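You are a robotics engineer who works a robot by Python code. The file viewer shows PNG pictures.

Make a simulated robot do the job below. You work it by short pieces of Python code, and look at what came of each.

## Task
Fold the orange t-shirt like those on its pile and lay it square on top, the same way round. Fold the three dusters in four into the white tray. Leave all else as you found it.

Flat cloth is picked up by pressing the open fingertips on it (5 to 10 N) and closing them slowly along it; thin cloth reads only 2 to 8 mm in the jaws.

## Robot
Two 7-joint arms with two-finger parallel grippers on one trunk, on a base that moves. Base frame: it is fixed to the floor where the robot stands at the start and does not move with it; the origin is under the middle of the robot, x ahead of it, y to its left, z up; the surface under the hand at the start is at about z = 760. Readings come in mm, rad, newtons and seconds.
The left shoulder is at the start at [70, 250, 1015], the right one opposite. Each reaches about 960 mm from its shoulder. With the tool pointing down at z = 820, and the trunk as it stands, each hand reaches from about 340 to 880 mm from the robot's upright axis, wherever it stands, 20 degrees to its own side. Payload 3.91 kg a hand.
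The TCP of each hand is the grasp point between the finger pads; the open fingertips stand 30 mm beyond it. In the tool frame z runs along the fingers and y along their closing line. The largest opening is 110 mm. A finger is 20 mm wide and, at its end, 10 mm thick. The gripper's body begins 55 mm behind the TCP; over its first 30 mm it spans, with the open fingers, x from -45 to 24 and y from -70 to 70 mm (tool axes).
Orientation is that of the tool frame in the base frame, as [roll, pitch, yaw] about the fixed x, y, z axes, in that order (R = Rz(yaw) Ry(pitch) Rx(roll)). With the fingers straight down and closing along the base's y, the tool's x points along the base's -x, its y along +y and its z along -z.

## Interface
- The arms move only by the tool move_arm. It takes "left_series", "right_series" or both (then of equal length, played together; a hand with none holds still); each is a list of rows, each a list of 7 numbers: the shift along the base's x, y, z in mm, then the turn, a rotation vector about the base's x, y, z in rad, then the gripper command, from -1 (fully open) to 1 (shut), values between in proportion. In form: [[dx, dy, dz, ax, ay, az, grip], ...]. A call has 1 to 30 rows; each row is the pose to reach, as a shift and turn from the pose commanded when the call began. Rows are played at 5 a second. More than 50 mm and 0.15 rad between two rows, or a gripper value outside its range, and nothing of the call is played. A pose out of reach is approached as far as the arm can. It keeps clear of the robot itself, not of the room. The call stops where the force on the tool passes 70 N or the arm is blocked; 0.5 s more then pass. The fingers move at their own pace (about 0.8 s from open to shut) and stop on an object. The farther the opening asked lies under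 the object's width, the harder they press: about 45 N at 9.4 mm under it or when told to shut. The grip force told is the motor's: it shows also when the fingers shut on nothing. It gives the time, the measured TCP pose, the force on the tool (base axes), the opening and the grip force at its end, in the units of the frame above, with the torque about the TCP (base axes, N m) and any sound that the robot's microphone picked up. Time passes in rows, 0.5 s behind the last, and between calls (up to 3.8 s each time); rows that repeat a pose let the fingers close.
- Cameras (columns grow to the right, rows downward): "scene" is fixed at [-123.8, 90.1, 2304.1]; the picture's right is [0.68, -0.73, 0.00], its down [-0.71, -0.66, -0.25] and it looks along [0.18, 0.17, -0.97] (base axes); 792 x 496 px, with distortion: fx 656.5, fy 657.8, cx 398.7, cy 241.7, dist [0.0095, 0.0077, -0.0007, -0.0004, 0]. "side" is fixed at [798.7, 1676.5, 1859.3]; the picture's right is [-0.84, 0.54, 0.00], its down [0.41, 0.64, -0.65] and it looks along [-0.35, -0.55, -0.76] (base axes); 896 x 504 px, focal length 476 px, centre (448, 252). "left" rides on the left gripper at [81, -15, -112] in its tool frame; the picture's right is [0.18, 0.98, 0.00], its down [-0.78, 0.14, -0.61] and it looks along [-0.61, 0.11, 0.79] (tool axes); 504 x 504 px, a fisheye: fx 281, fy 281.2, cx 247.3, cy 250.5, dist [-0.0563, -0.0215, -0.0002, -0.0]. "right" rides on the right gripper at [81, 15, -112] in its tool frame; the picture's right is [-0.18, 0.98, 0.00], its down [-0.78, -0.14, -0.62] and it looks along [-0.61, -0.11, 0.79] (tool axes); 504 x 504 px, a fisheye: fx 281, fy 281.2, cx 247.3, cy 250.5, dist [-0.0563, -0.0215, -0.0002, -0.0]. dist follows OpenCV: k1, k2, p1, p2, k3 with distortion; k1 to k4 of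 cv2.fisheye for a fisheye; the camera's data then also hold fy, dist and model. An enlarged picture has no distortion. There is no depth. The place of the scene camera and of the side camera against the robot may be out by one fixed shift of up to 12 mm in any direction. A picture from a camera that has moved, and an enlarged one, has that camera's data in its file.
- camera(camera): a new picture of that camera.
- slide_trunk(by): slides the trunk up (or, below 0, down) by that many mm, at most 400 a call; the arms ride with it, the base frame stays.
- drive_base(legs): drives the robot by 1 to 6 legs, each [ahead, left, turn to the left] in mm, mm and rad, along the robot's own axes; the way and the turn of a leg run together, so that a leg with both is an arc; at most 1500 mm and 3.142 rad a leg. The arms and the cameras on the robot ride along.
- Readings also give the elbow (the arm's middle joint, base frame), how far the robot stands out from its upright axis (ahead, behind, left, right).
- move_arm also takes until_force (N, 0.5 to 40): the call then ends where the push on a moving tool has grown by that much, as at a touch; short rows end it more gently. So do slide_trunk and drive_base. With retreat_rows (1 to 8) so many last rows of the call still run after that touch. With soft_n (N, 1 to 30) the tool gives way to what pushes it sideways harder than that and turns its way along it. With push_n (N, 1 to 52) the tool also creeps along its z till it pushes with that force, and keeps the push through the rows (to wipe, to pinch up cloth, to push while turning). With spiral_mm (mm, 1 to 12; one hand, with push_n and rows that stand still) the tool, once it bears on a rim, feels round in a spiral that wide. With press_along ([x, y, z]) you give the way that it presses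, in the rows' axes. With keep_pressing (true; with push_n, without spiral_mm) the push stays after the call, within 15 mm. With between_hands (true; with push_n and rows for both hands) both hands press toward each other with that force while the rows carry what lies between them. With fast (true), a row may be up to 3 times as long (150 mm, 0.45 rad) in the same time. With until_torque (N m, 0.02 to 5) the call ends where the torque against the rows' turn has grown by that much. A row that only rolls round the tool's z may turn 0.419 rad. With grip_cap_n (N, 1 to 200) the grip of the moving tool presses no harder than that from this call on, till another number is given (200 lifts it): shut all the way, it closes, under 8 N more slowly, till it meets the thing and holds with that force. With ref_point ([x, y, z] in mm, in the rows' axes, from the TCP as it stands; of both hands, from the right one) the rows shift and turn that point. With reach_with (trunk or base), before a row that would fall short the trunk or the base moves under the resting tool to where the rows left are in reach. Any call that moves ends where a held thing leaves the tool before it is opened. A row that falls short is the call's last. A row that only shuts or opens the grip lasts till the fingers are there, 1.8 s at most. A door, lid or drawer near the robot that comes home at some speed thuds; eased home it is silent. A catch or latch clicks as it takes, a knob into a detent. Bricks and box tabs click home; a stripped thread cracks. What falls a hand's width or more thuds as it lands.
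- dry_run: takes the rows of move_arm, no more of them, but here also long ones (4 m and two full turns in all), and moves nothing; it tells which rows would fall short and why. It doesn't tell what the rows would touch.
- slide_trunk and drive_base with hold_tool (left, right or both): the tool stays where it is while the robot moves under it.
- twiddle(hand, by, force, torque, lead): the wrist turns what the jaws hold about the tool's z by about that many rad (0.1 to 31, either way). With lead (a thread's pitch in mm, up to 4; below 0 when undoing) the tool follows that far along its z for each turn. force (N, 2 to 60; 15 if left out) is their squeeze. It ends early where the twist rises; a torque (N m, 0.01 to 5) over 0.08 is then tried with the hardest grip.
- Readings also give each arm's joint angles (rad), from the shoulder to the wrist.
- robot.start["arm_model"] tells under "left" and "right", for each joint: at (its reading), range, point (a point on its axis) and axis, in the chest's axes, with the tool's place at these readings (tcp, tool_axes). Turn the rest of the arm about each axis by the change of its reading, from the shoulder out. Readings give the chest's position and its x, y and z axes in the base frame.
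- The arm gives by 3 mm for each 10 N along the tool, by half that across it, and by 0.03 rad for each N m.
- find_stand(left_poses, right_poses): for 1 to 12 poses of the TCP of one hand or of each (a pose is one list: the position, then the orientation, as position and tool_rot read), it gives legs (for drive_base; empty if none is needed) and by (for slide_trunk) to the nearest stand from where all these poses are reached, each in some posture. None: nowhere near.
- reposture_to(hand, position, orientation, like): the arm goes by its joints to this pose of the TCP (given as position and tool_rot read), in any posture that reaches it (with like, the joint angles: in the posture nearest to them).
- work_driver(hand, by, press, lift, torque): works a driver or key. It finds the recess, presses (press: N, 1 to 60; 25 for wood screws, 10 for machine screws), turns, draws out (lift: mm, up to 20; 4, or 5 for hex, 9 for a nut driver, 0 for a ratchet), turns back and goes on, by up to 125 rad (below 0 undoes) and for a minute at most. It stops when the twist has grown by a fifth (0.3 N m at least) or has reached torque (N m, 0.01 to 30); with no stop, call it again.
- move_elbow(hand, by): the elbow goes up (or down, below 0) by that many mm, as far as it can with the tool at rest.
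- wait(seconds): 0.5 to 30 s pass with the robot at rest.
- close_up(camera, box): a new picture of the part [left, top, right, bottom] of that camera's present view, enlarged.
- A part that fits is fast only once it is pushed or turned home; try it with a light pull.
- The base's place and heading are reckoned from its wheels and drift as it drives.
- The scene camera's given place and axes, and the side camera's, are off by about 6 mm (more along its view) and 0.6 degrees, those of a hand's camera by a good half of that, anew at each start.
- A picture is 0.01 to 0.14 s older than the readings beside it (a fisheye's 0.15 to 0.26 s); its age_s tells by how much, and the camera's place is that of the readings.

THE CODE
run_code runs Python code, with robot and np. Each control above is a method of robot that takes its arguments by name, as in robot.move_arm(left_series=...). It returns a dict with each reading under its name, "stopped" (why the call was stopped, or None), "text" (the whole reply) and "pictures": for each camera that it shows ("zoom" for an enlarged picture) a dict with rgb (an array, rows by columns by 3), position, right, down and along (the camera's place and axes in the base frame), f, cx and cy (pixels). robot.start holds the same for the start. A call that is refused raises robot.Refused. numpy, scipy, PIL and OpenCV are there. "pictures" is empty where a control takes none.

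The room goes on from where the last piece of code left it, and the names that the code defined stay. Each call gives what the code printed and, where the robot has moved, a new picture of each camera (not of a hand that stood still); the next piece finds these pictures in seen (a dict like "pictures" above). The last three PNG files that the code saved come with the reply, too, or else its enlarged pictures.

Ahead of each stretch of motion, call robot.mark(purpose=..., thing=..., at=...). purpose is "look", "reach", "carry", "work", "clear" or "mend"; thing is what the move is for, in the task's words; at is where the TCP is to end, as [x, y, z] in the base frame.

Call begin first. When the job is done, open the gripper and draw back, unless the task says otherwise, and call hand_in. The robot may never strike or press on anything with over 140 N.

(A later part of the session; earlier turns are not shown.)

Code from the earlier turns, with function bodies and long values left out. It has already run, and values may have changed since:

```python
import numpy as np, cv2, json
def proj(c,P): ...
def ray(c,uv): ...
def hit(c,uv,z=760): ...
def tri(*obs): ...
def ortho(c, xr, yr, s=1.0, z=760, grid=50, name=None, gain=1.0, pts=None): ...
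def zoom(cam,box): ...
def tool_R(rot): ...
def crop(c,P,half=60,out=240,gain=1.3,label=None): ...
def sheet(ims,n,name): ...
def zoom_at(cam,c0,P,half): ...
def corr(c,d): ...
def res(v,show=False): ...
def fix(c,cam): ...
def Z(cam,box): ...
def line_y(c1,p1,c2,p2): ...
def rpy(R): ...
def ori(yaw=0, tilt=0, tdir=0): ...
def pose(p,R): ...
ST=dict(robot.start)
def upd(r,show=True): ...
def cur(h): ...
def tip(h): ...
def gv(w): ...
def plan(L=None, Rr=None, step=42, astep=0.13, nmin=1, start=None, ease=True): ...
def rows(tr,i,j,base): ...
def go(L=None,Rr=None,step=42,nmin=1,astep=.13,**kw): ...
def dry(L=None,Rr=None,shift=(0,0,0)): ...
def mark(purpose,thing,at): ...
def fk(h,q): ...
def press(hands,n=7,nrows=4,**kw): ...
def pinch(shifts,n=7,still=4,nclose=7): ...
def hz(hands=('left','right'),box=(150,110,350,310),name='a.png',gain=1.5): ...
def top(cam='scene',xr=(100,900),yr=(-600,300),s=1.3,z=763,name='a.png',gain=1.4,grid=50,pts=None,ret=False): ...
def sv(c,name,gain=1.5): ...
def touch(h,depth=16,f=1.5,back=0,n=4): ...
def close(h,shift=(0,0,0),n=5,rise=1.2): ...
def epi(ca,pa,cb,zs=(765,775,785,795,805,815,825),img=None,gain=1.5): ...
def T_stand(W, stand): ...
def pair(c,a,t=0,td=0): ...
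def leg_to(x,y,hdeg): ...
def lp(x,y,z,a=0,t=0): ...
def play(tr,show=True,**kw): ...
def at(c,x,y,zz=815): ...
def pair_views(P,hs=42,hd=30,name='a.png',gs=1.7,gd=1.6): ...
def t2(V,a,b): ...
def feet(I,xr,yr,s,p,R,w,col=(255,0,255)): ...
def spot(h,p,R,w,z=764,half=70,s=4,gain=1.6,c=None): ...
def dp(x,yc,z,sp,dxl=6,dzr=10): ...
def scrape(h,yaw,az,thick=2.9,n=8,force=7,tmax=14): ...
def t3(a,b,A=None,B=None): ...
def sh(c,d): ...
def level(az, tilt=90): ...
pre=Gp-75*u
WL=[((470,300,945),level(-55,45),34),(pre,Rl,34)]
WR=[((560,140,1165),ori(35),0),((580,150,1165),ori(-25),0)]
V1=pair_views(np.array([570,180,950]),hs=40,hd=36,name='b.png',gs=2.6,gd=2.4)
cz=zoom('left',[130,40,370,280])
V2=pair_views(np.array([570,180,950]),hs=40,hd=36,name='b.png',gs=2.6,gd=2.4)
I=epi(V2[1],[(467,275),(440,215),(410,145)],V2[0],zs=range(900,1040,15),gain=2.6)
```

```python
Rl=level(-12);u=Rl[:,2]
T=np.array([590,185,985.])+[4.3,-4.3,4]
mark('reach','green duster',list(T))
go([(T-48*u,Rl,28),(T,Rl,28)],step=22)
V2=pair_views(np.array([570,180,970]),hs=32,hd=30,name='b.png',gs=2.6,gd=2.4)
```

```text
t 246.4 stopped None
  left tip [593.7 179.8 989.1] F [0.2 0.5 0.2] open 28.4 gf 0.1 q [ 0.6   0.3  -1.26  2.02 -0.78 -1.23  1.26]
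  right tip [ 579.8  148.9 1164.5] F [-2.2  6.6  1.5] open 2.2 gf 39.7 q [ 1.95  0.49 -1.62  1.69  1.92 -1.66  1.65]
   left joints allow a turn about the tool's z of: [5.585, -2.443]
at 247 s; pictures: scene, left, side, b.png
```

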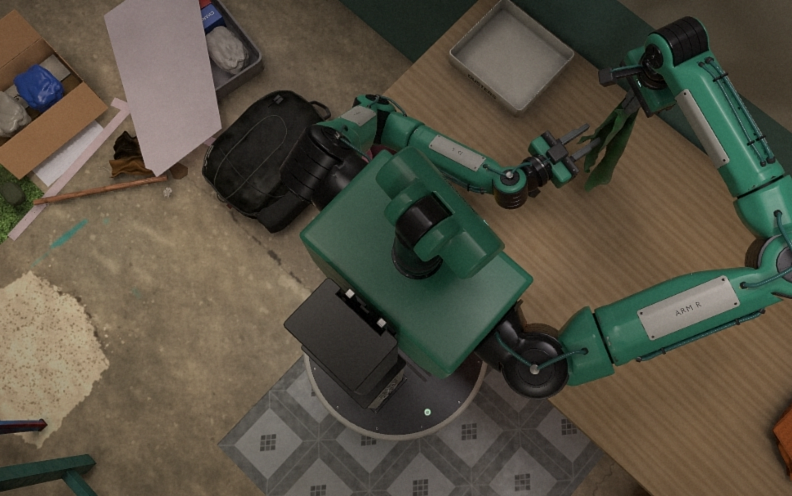

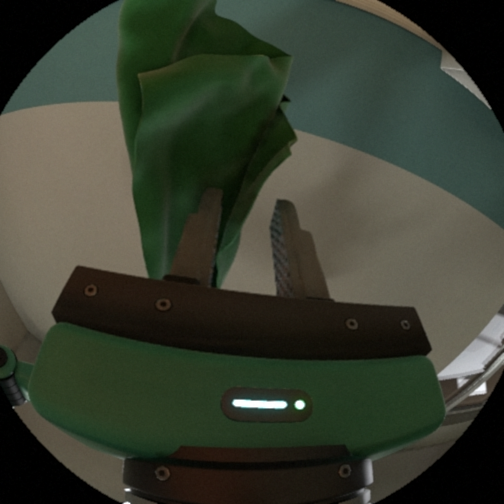

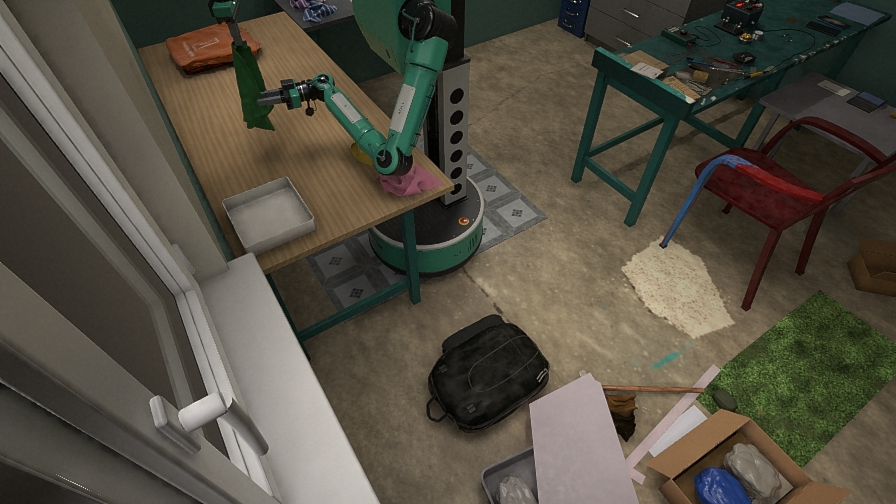

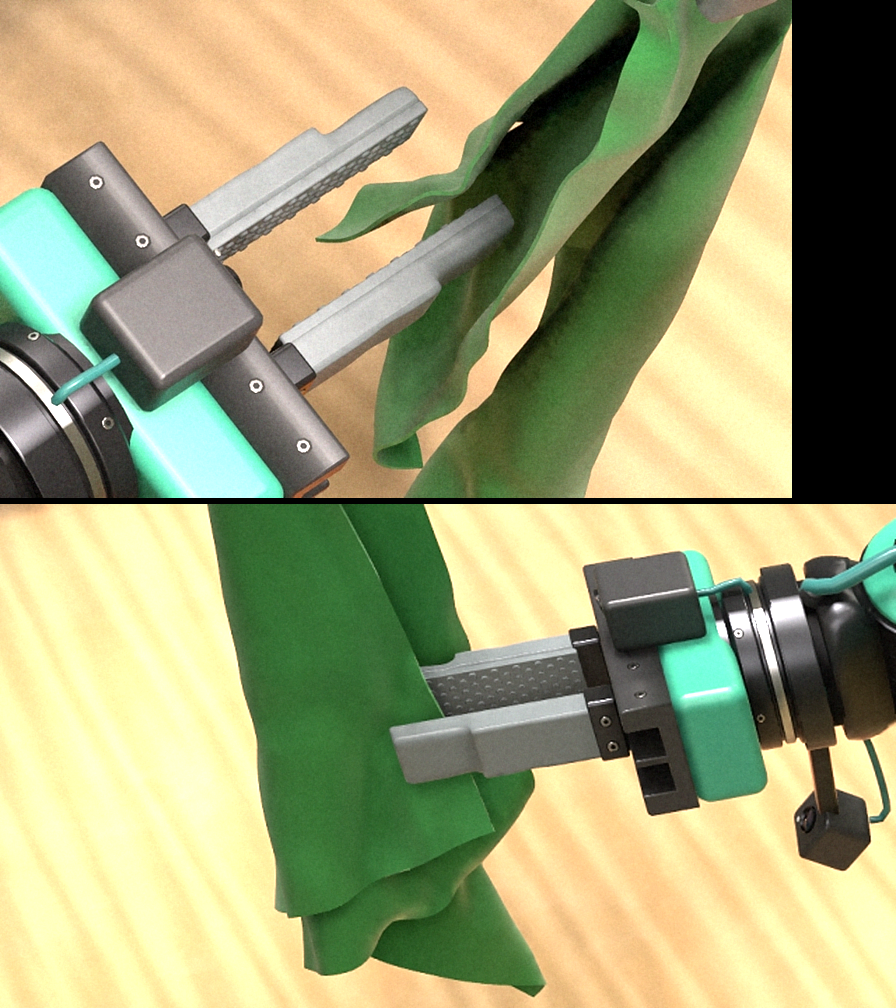

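```python
r=close('left',n=3,rise=0)
mark('work','green duster',[450,560,1105])
WL=[((565,300,1025),level(-55,48),0),((500,440,1090),level(-85,10),0),((450,560,1105),ori(-90),0)]
WR=[((562,160,1145),ori(30),0),((500,238,1100),ori(80),0),((450,345,1085),ori(90),0)]
d=dry(WL,WR)
if 'every row' in d['text']:
    go(WL,WR,step=36,astep=.12)
    V=pair_views(np.array([450,450,950]),hs=85,hd=80,name='b.png',gs=2.0,gd=1.9)
```

```text
t 253.0 stopped None
  left tip [594.3 179.7 989.1] F [0.1 0.  0. ] open 2.2 gf 20.7 q [ 0.59  0.3  -1.26  2.02 -0.78 -1.23  1.26]
  right tip [ 580.   148.9 1164.3] F [-2.   6.7  1.7] open 2.2 gf 39.8 q [ 1.95  0.49 -1.62  1.69  1.92 -1.66  1.65]
   left joints allow a turn about the tool's z of: [5.585, -2.443]
every row is in reach
t 258.1 stopped None
  left tip [ 449.6  561.4 1104.9] F [-0.2 -3.  -0.7] open 1.8 gf 21.0 q [ 1.63  1.23 -1.3   2.21  1.79 -1.82 -0.57]
  right tip [ 449.1  348.3 1085.2] F [0.  3.2 0.4] open 2.2 gf 39.6 q [ 1.76  0.06 -1.51  1.78  1.76 -1.6   0.17]
   left joints allow a turn about the tool's z of: [2.443, -3.491] | right joints allow a turn about the tool's z of: [3.491, -3.142]
at 259 s; pictures: scene, right, left, side, b.png
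```

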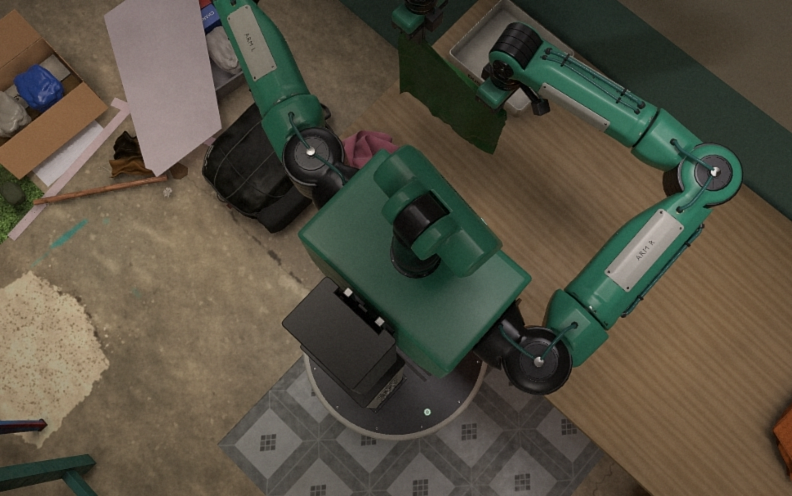

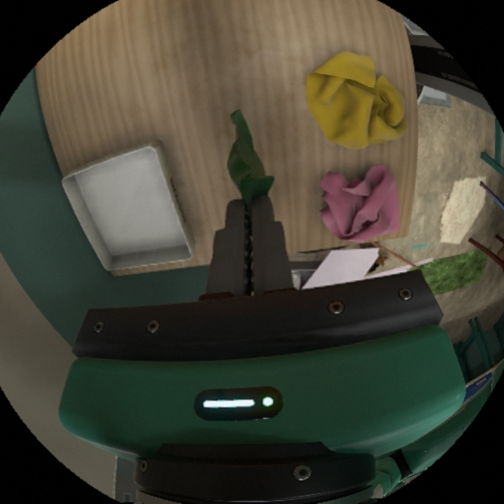

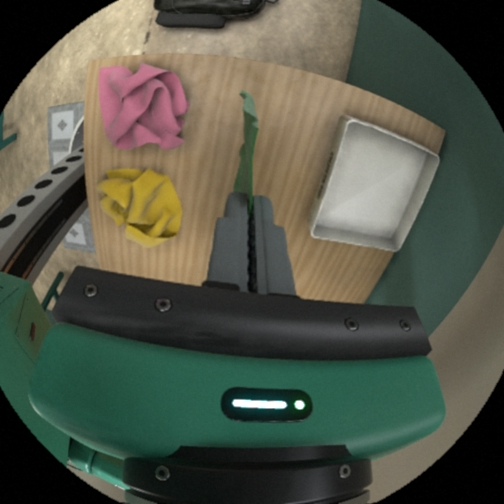

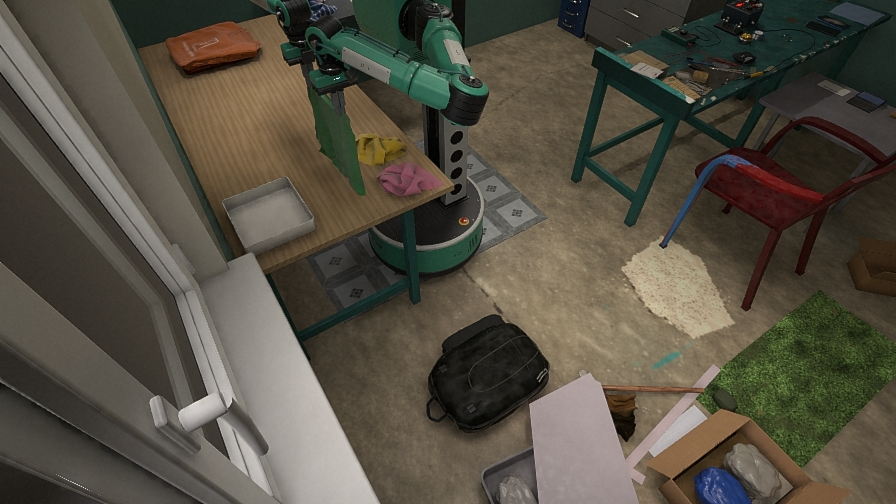

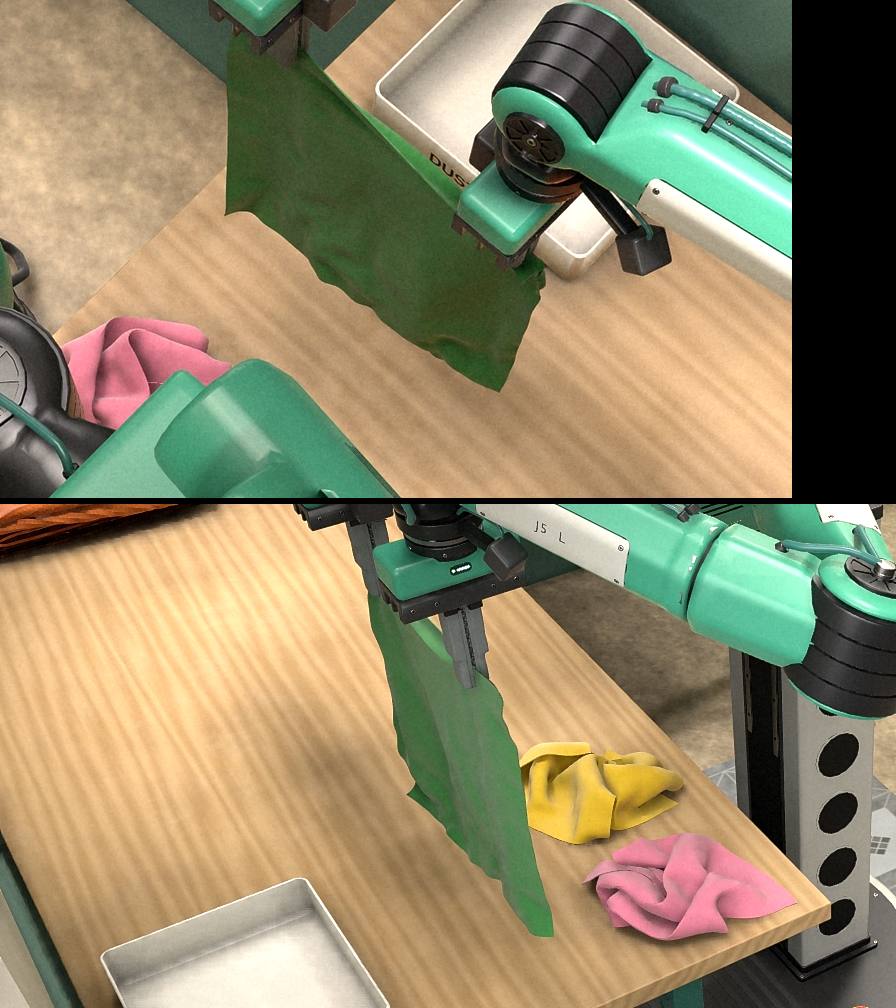

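```python
print('BL',t2(V,(225,214),(553,936)),'BR',t2(V,(499,391),(407,795)),'TL',t2(V,(232,40),(499,688)))
V=pair_views(np.array([450,470,950]),hs=62,hd=58,name='b.png',gs=2.6,gd=2.0)
hz(box=(170,70,330,230),gain=1.6)
```

```text
BL (array([430.2, 608.9, 824.6]), 3.3) BR (array([466.2, 333.2, 834.7]), 4.6) TL (array([ 430. ,  597.4, 1106. ]), 6.4)
at 260 s; pictures: b.png, a.png
```

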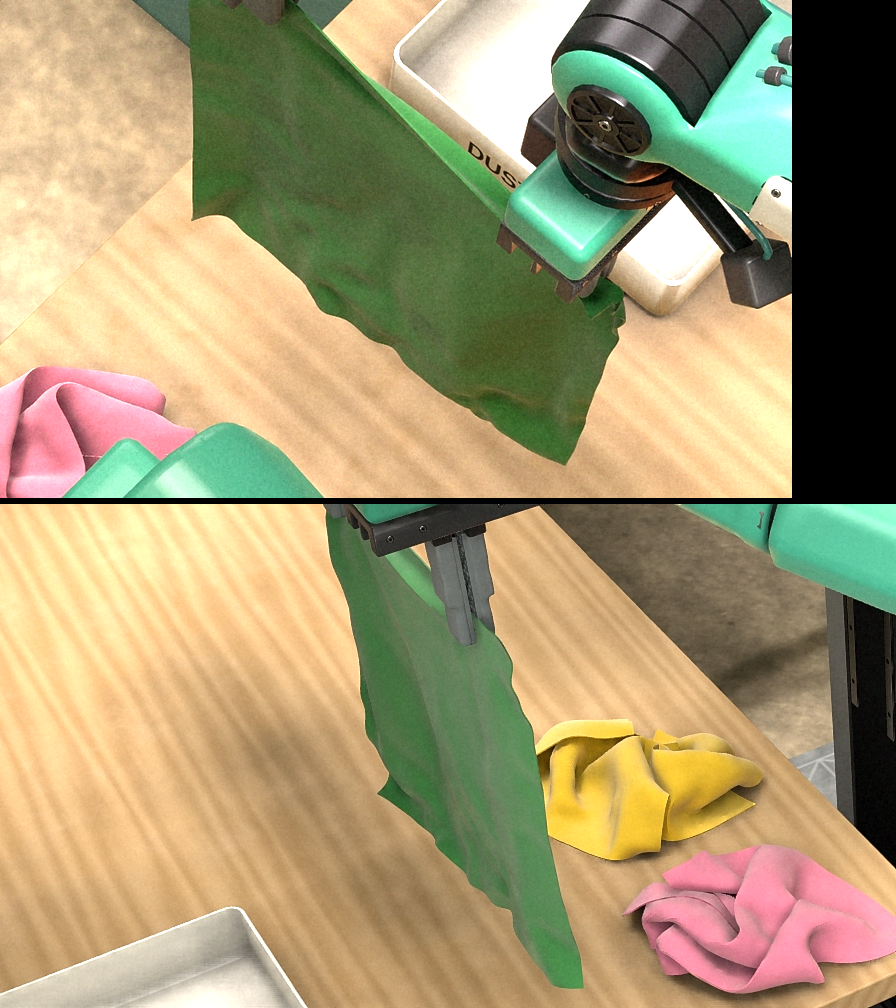

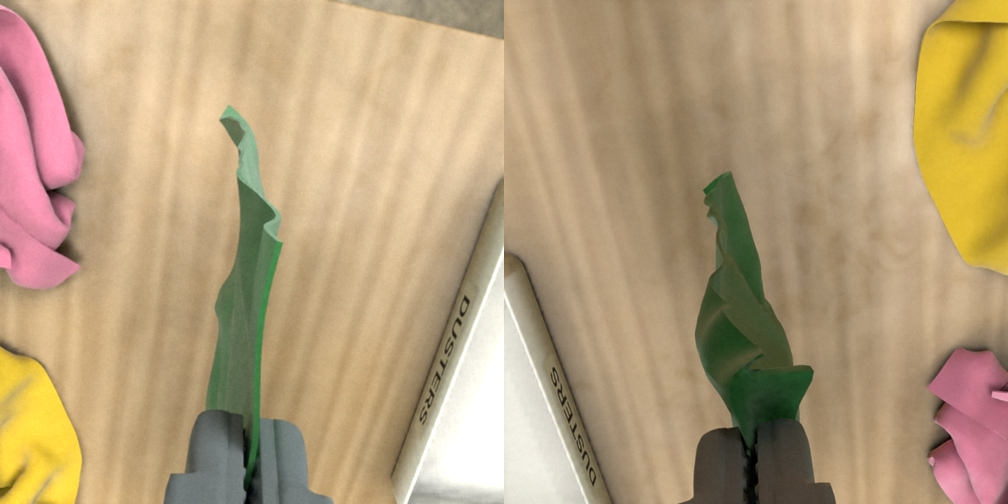

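```python
print('BL',t2(V,(192,220),(582,988)),'BR',t2(V,(566,464),(378,795)))
V=pair_views(np.array([450,470,950]),hs=62,hd=58,name='b.png',gs=2.6,gd=2.0)
c=Z('scene',[430,40,520,130]);sv(c,'a.png',3)
```

```text
BL (array([432.5, 609.8, 825.9]), 1.7) BR (array([469.1, 333.5, 833.8]), 4.2)
at 260 s; pictures: b.png, a.png
```

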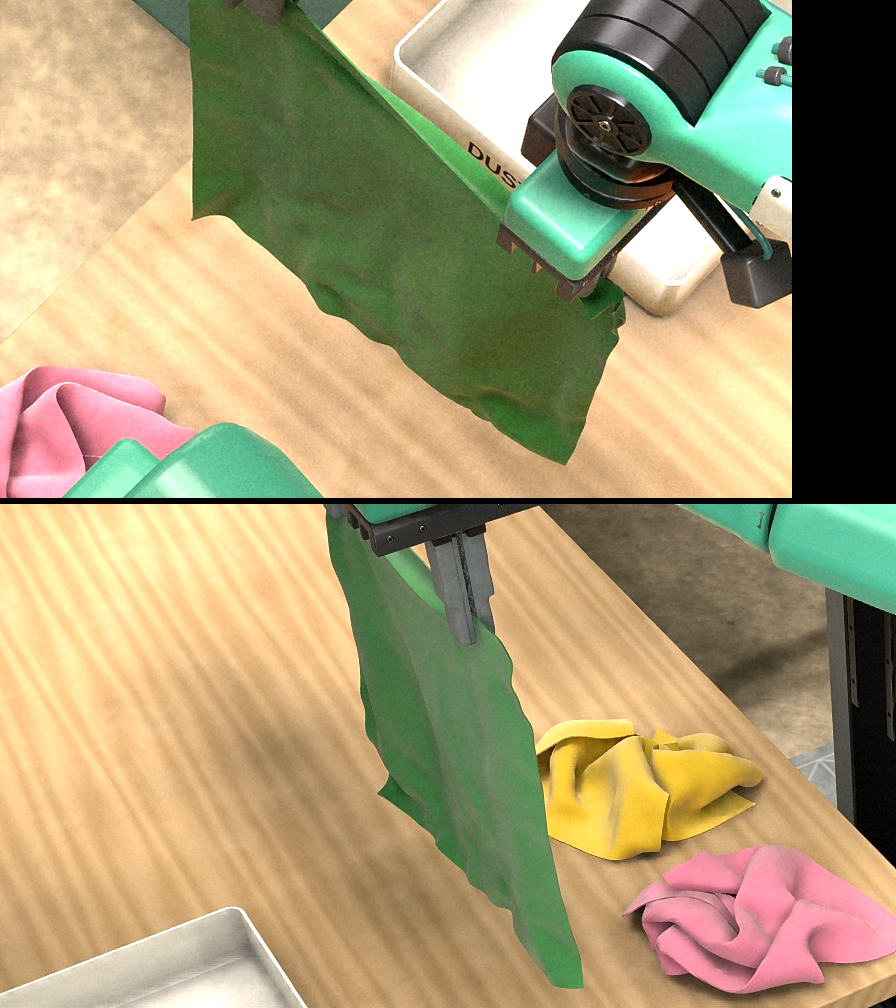

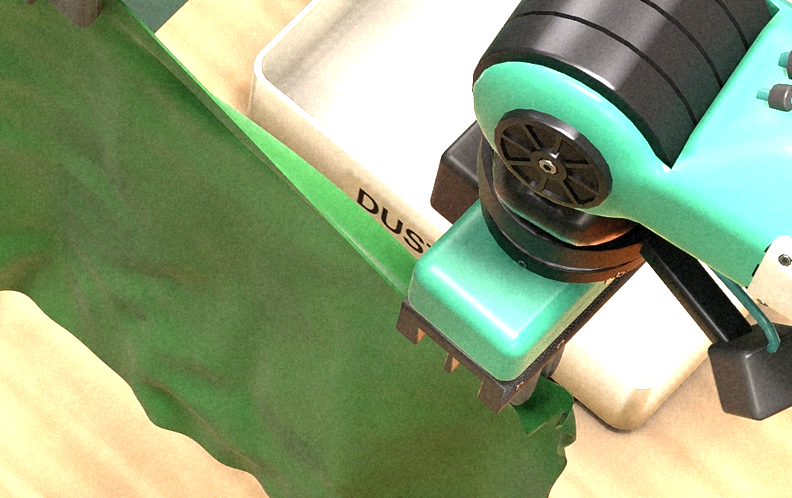

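```python
xb=395;yL=640;yR=431
mark('work','green duster',[xb+210,yL,880])
go([((390,yL,1080),ori(-90),0)],[((390,yR,1060),ori(90),0)],step=22)
PR=[(-12,1035),(2,1014),(53,985),(133,915),(198,860)]
OL=[(0,20),(0,21),(3,22),(8,21),(11,20)]
WR=[((xb+a,yR,z),ori(90),0) for a,z in PR]
WL=[((xb+a+o[0],yL,z+o[1]),ori(-90),0) for (a,z),o in zip(PR,OL)]
go(WL,WR,step=22)
V=pair_views(np.array([490,540,790]),hs=62,hd=62,name='b.png',gs=2.0,gd=1.7)
```

```text
t 262.1 stopped None
  left tip [ 389.8  638.5 1079.6] F [-0.1  0.3 -0.1] open 1.8 gf 20.4 q [ 1.57  1.54 -1.28  2.31  1.76 -1.78 -0.78]
  right tip [ 391.3  428.7 1061. ] F [0.1 0.6 0.1] open 2.2 gf 40.0 q [ 1.74 -0.17 -1.53  1.7   1.74 -1.56  0.3 ]
   left joints allow a turn about the tool's z of: [2.094, -3.665] | right joints allow a turn about the tool's z of: [2.793, -3.316]
t 265.9 stopped None
  left tip [603.8 640.7 880.6] F [0.  0.5 0.2] open 1.8 gf 20.8 q [ 1.32  1.09 -1.52  1.67  1.43 -1.41 -0.98]
  right tip [593.4 430.7 858.8] F [ 0.2  0.6 -0.1] open 2.2 gf 40.3 q [ 1.44 -0.22 -1.77  1.07  1.54 -1.35 -0.26]
   left joints allow a turn about the tool's z of: [1.92, -4.014] | right joints allow a turn about the tool's z of: [3.316, -2.618]
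at 266 s; pictures: scene, right, left, side, b.png
```

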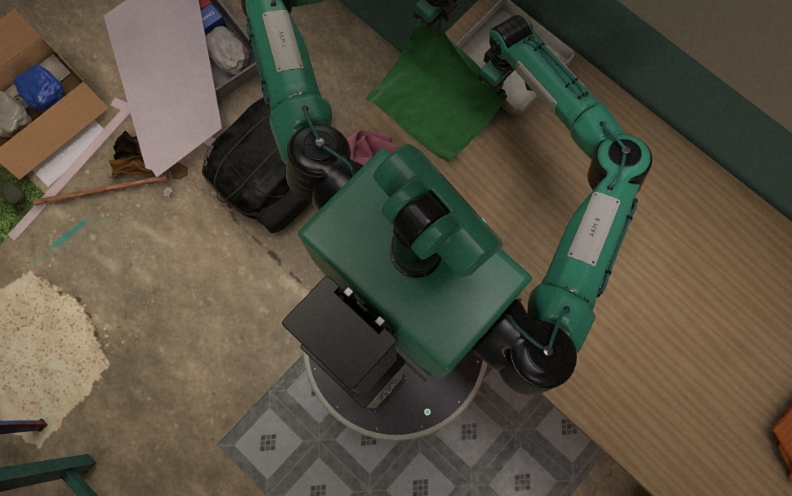

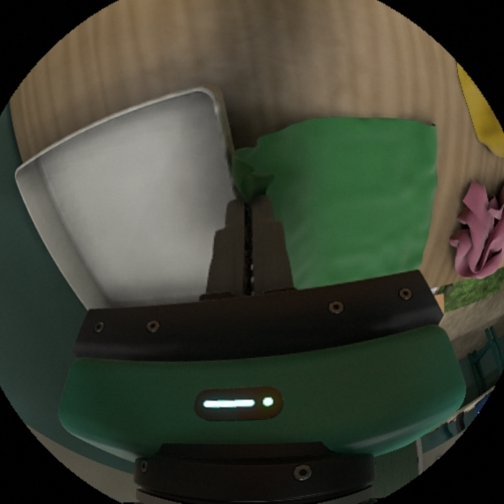

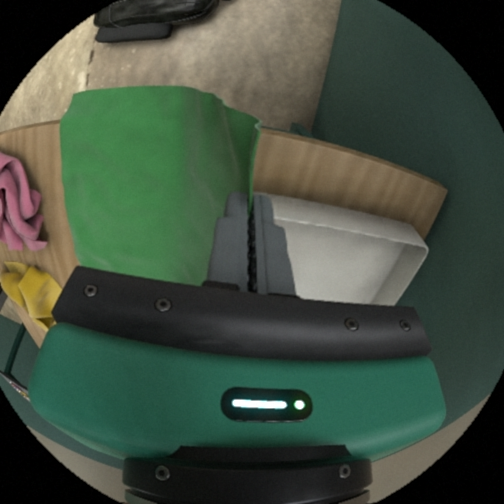

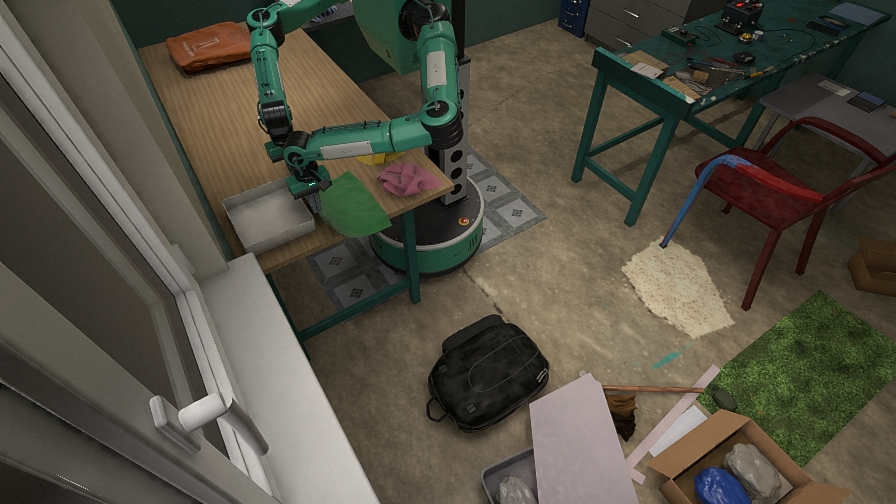

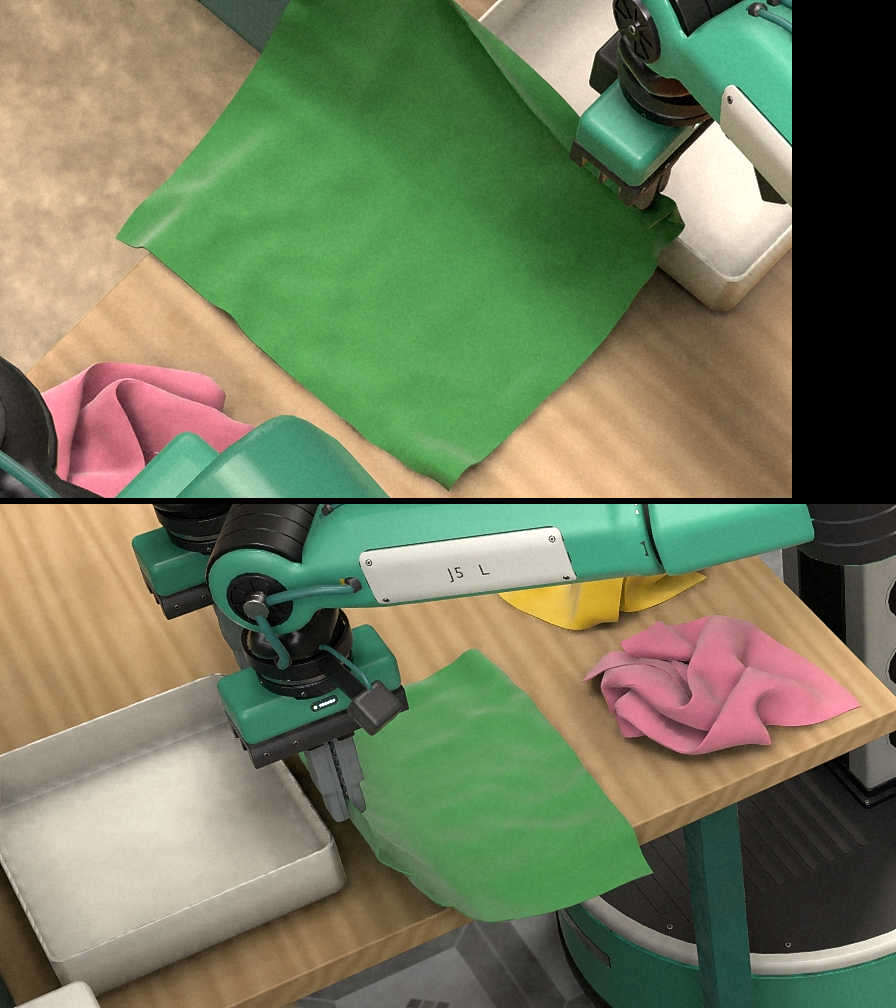

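```python
print('BL',t2(V,(116,238),(653,873)),'BR',t2(V,(449,491),(472,649)))
top('scene',(360,640),(370,730),2.4,z=763,name='a.png',gain=1.8,grid=25)
a=ortho(robot.camera(camera='left')['pictures']['left'],(360,640),(540,730),2.2,763,25,None,1.2)
b=ortho(robot.camera(camera='right')['pictures']['right'],(360,640),(350,540),2.2,763,25,None,1.6)
sheet([a,b],2,'c.png')
```

```text
BL (array([392.8, 694.1, 738.6]), 1.5) BR (array([405.1, 409.5, 771. ]), 6.3)
at 266 s; pictures: a.png, c.png
```

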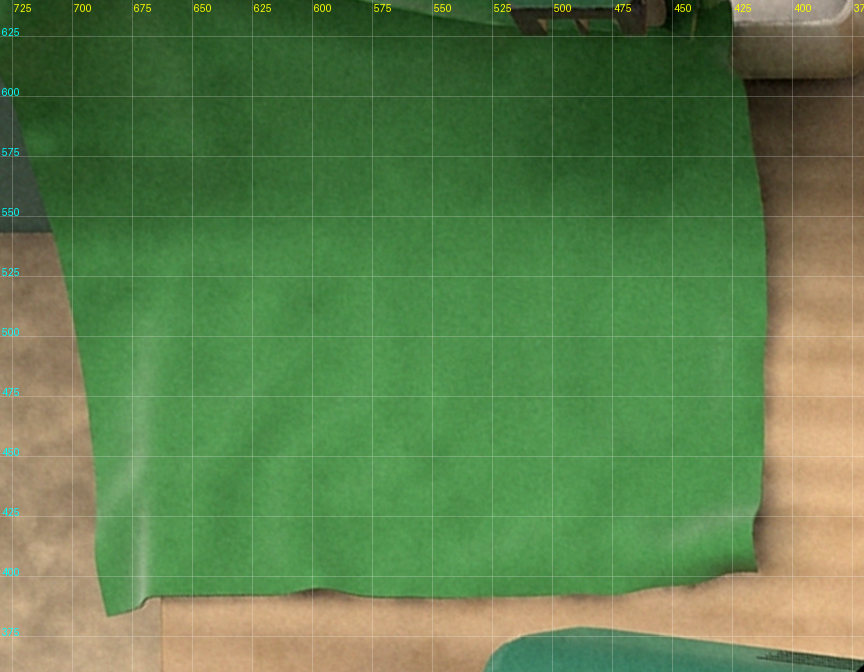

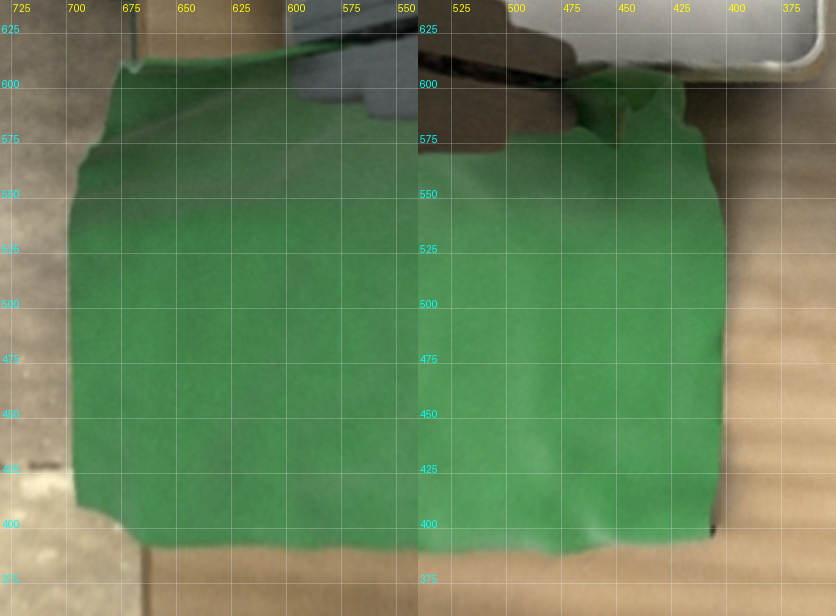

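```python
xb=390;yL=643;yR=432
mark('work','green duster',[xb+22,yL,777])
PR=[(173,850),(125,843),(81,815),(61,785),(48,765.5)]
OL=[(3,22),(-9,19),(-17,14),(-22,11),(-25,11)]
TL=[5,15,26,33,36]
WR=[((xb+a,yR,z),ori(90),0) for a,z in PR]
WL=[((xb+a+o[0],yL,z+o[1]),ori(-90,t,0),0) for (a,z),o,t in zip(PR,OL,TL)]
d=dry(WL,WR)
if 'every row' in d['text']:
    go(WL,WR,step=20)
    V=pair_views(np.array([460,550,770]),hs=58,hd=58,name='b.png',gs=2.0,gd=1.7)
    hz(box=(130,60,370,300),gain=1.5)
```

```text
every row is in reach
t 269.6 stopped None
  left tip [412.9 642.9 776.8] F [0.2 0.3 0.1] open 1.8 gf 21.0 q [ 0.82  1.52 -1.75  2.27  0.01 -0.74 -0.  ]
  right tip [437.5 432.  765.7] F [0.2 0.5 0.2] open 2.2 gf 39.8 q [ 1.33 -0.22 -1.94  1.41  1.37 -1.23  0.14]
   left joints allow a turn about the tool's z of: [2.967, -2.967] | right joints allow a turn about the tool's z of: [2.967, -3.142]
at 270 s; pictures: scene, right, left, side, b.png, a.png
```

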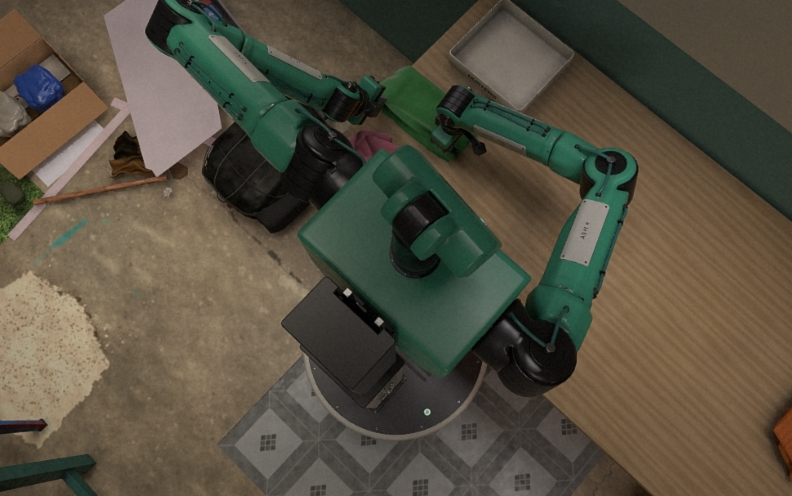

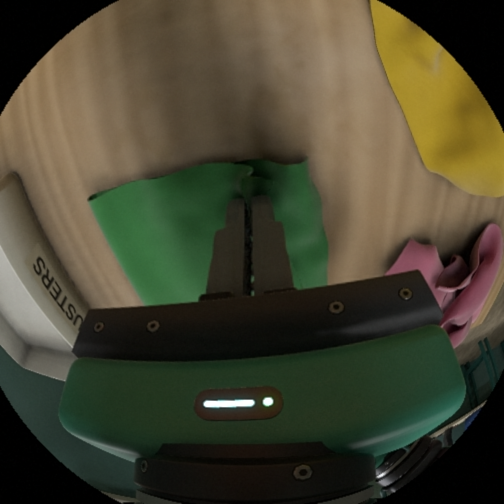

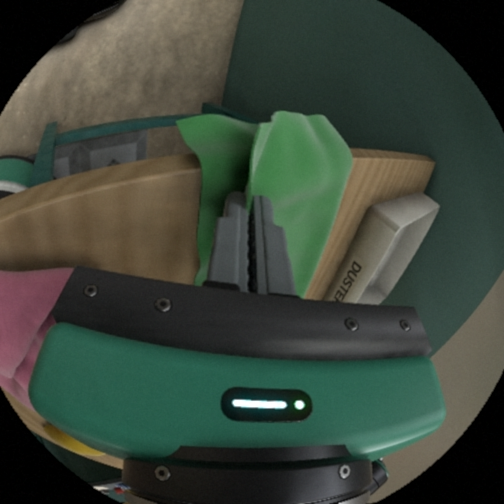

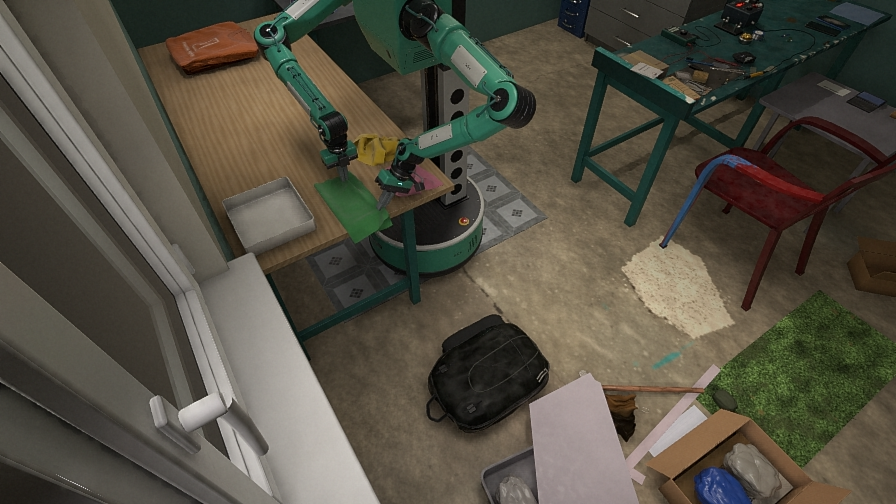

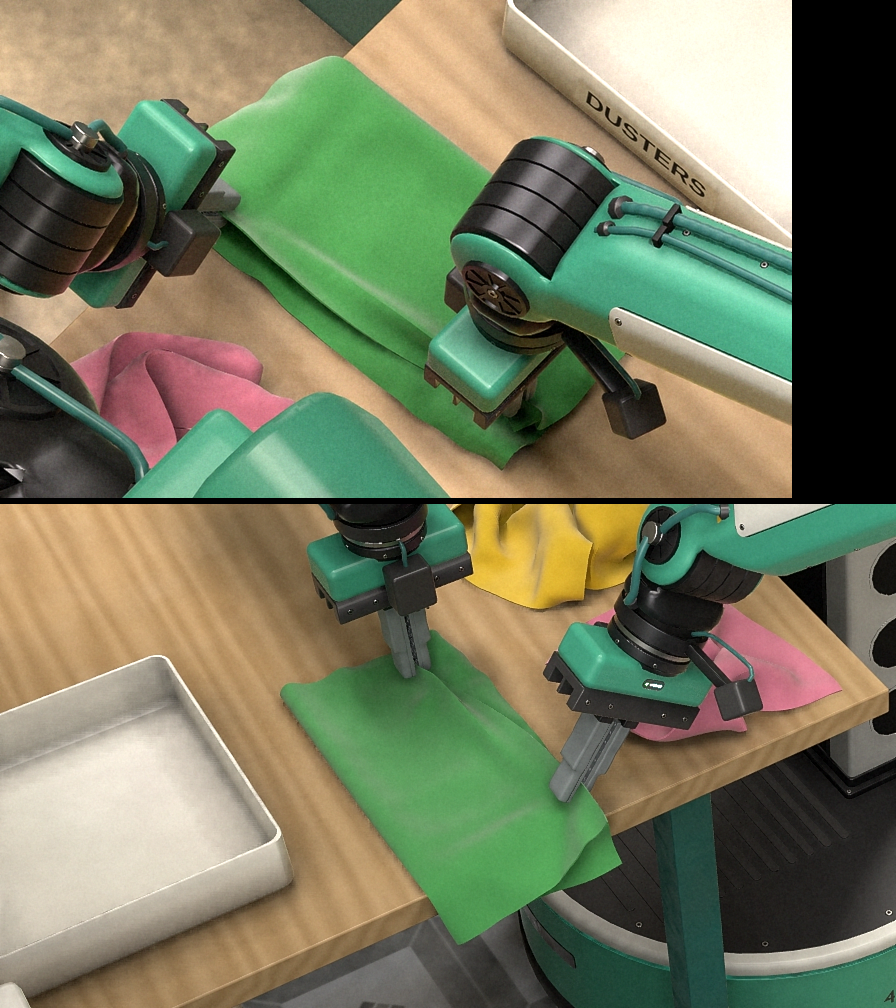

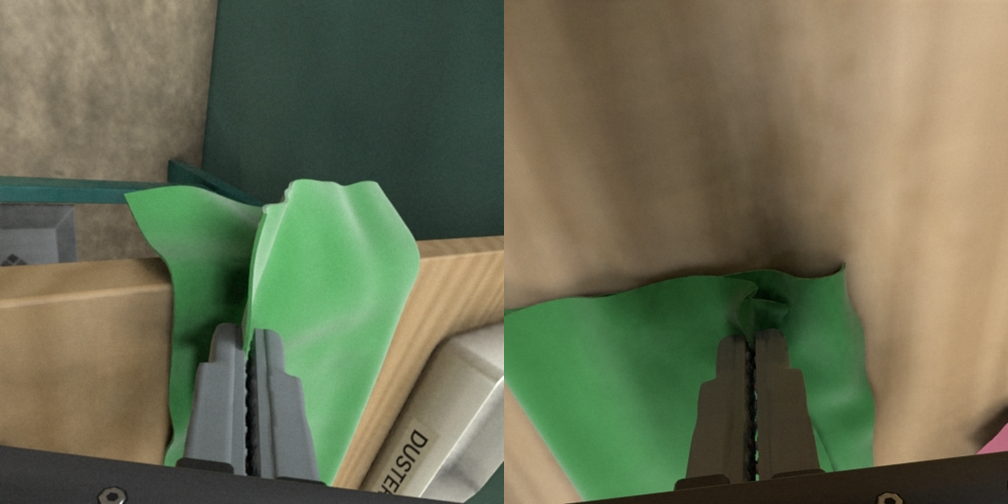

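```python
mark('clear','green duster',[419,432,763])
Rl=ori(-90,38,0)
go([((412,643,776),Rl,0),((410,643,776),Rl,14)],[((438,432,763),ori(90),0),((419,432,762.5),ori(90),38)],nmin=6)
mark('reach','green duster',[465,755,775])
WL=[((388,645,795),Rl,18),((390,690,835),ori(-70,40,-25),30),((440,750,815),ori(-30,58,-65),50),((465,755,775),ori(0,72,-90),56)]
WR=[((419,430,800),ori(90),38),((415,380,870),ori(90),38),((405,260,910),ori(90),38),((400,150,920),ori(90),38)]
d=dry(WL+[((465,670,760),ori(0,72,-90))],WR+[WR[-1]])
if 'every row' in d['text']:
    go(WL,WR,step=40)
    V=pair_views(np.array([465,580,765]),hs=58,hd=58,name='b.png',gs=2.0,gd=1.7)
    top('scene',(360,640),(370,730),2.4,z=763,name='a.png',gain=1.8,grid=25)
    print(ST['left_elbow'])
```

```text
t 271.8 stopped None
  left tip [410.1 642.3 775.9] F [0.3 0.6 0. ] open 13.7 gf 0.0 q [ 0.8   1.52 -1.76  2.28 -0.09 -0.75  0.06]
  right tip [418.7 432.5 762.7] F [0.  0.1 0.2] open 37.8 gf 0.0 q [ 1.32 -0.22 -1.94  1.46  1.34 -1.23  0.2 ]
   left joints allow a turn about the tool's z of: [2.967, -2.967] | right joints allow a turn about the tool's z of: [3.142, -3.142]
every row is in reach
t 277.2 stopped None
  left tip [445.  752.4 810.2] F [0.  0.3 0.1] open 51.8 gf 0.0 q [-1.15  1.89  0.    1.43  0.34  1.07  1.35]
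  right tip [403.8 230.7 914.6] F [ 0.   0.2 -0.2] open 37.8 gf 0.2 q [ 1.59  0.31 -1.83  2.14  1.45 -1.35  0.27]
   left hand out of reach, approached as far as the arm can: row 18 (row 18: joint 1 at its end (1 is at the shoulder); short by 6.0 mm and 0.087 rad) | left joints allow a turn about the tool's z of: [4.363, -1.745] | right joints allow a turn about the tool's z of: [2.793, -3.142]
[209.0, 858.9, 1248.8]
at 277 s; pictures: scene, right, left, side, b.png, a.png
```

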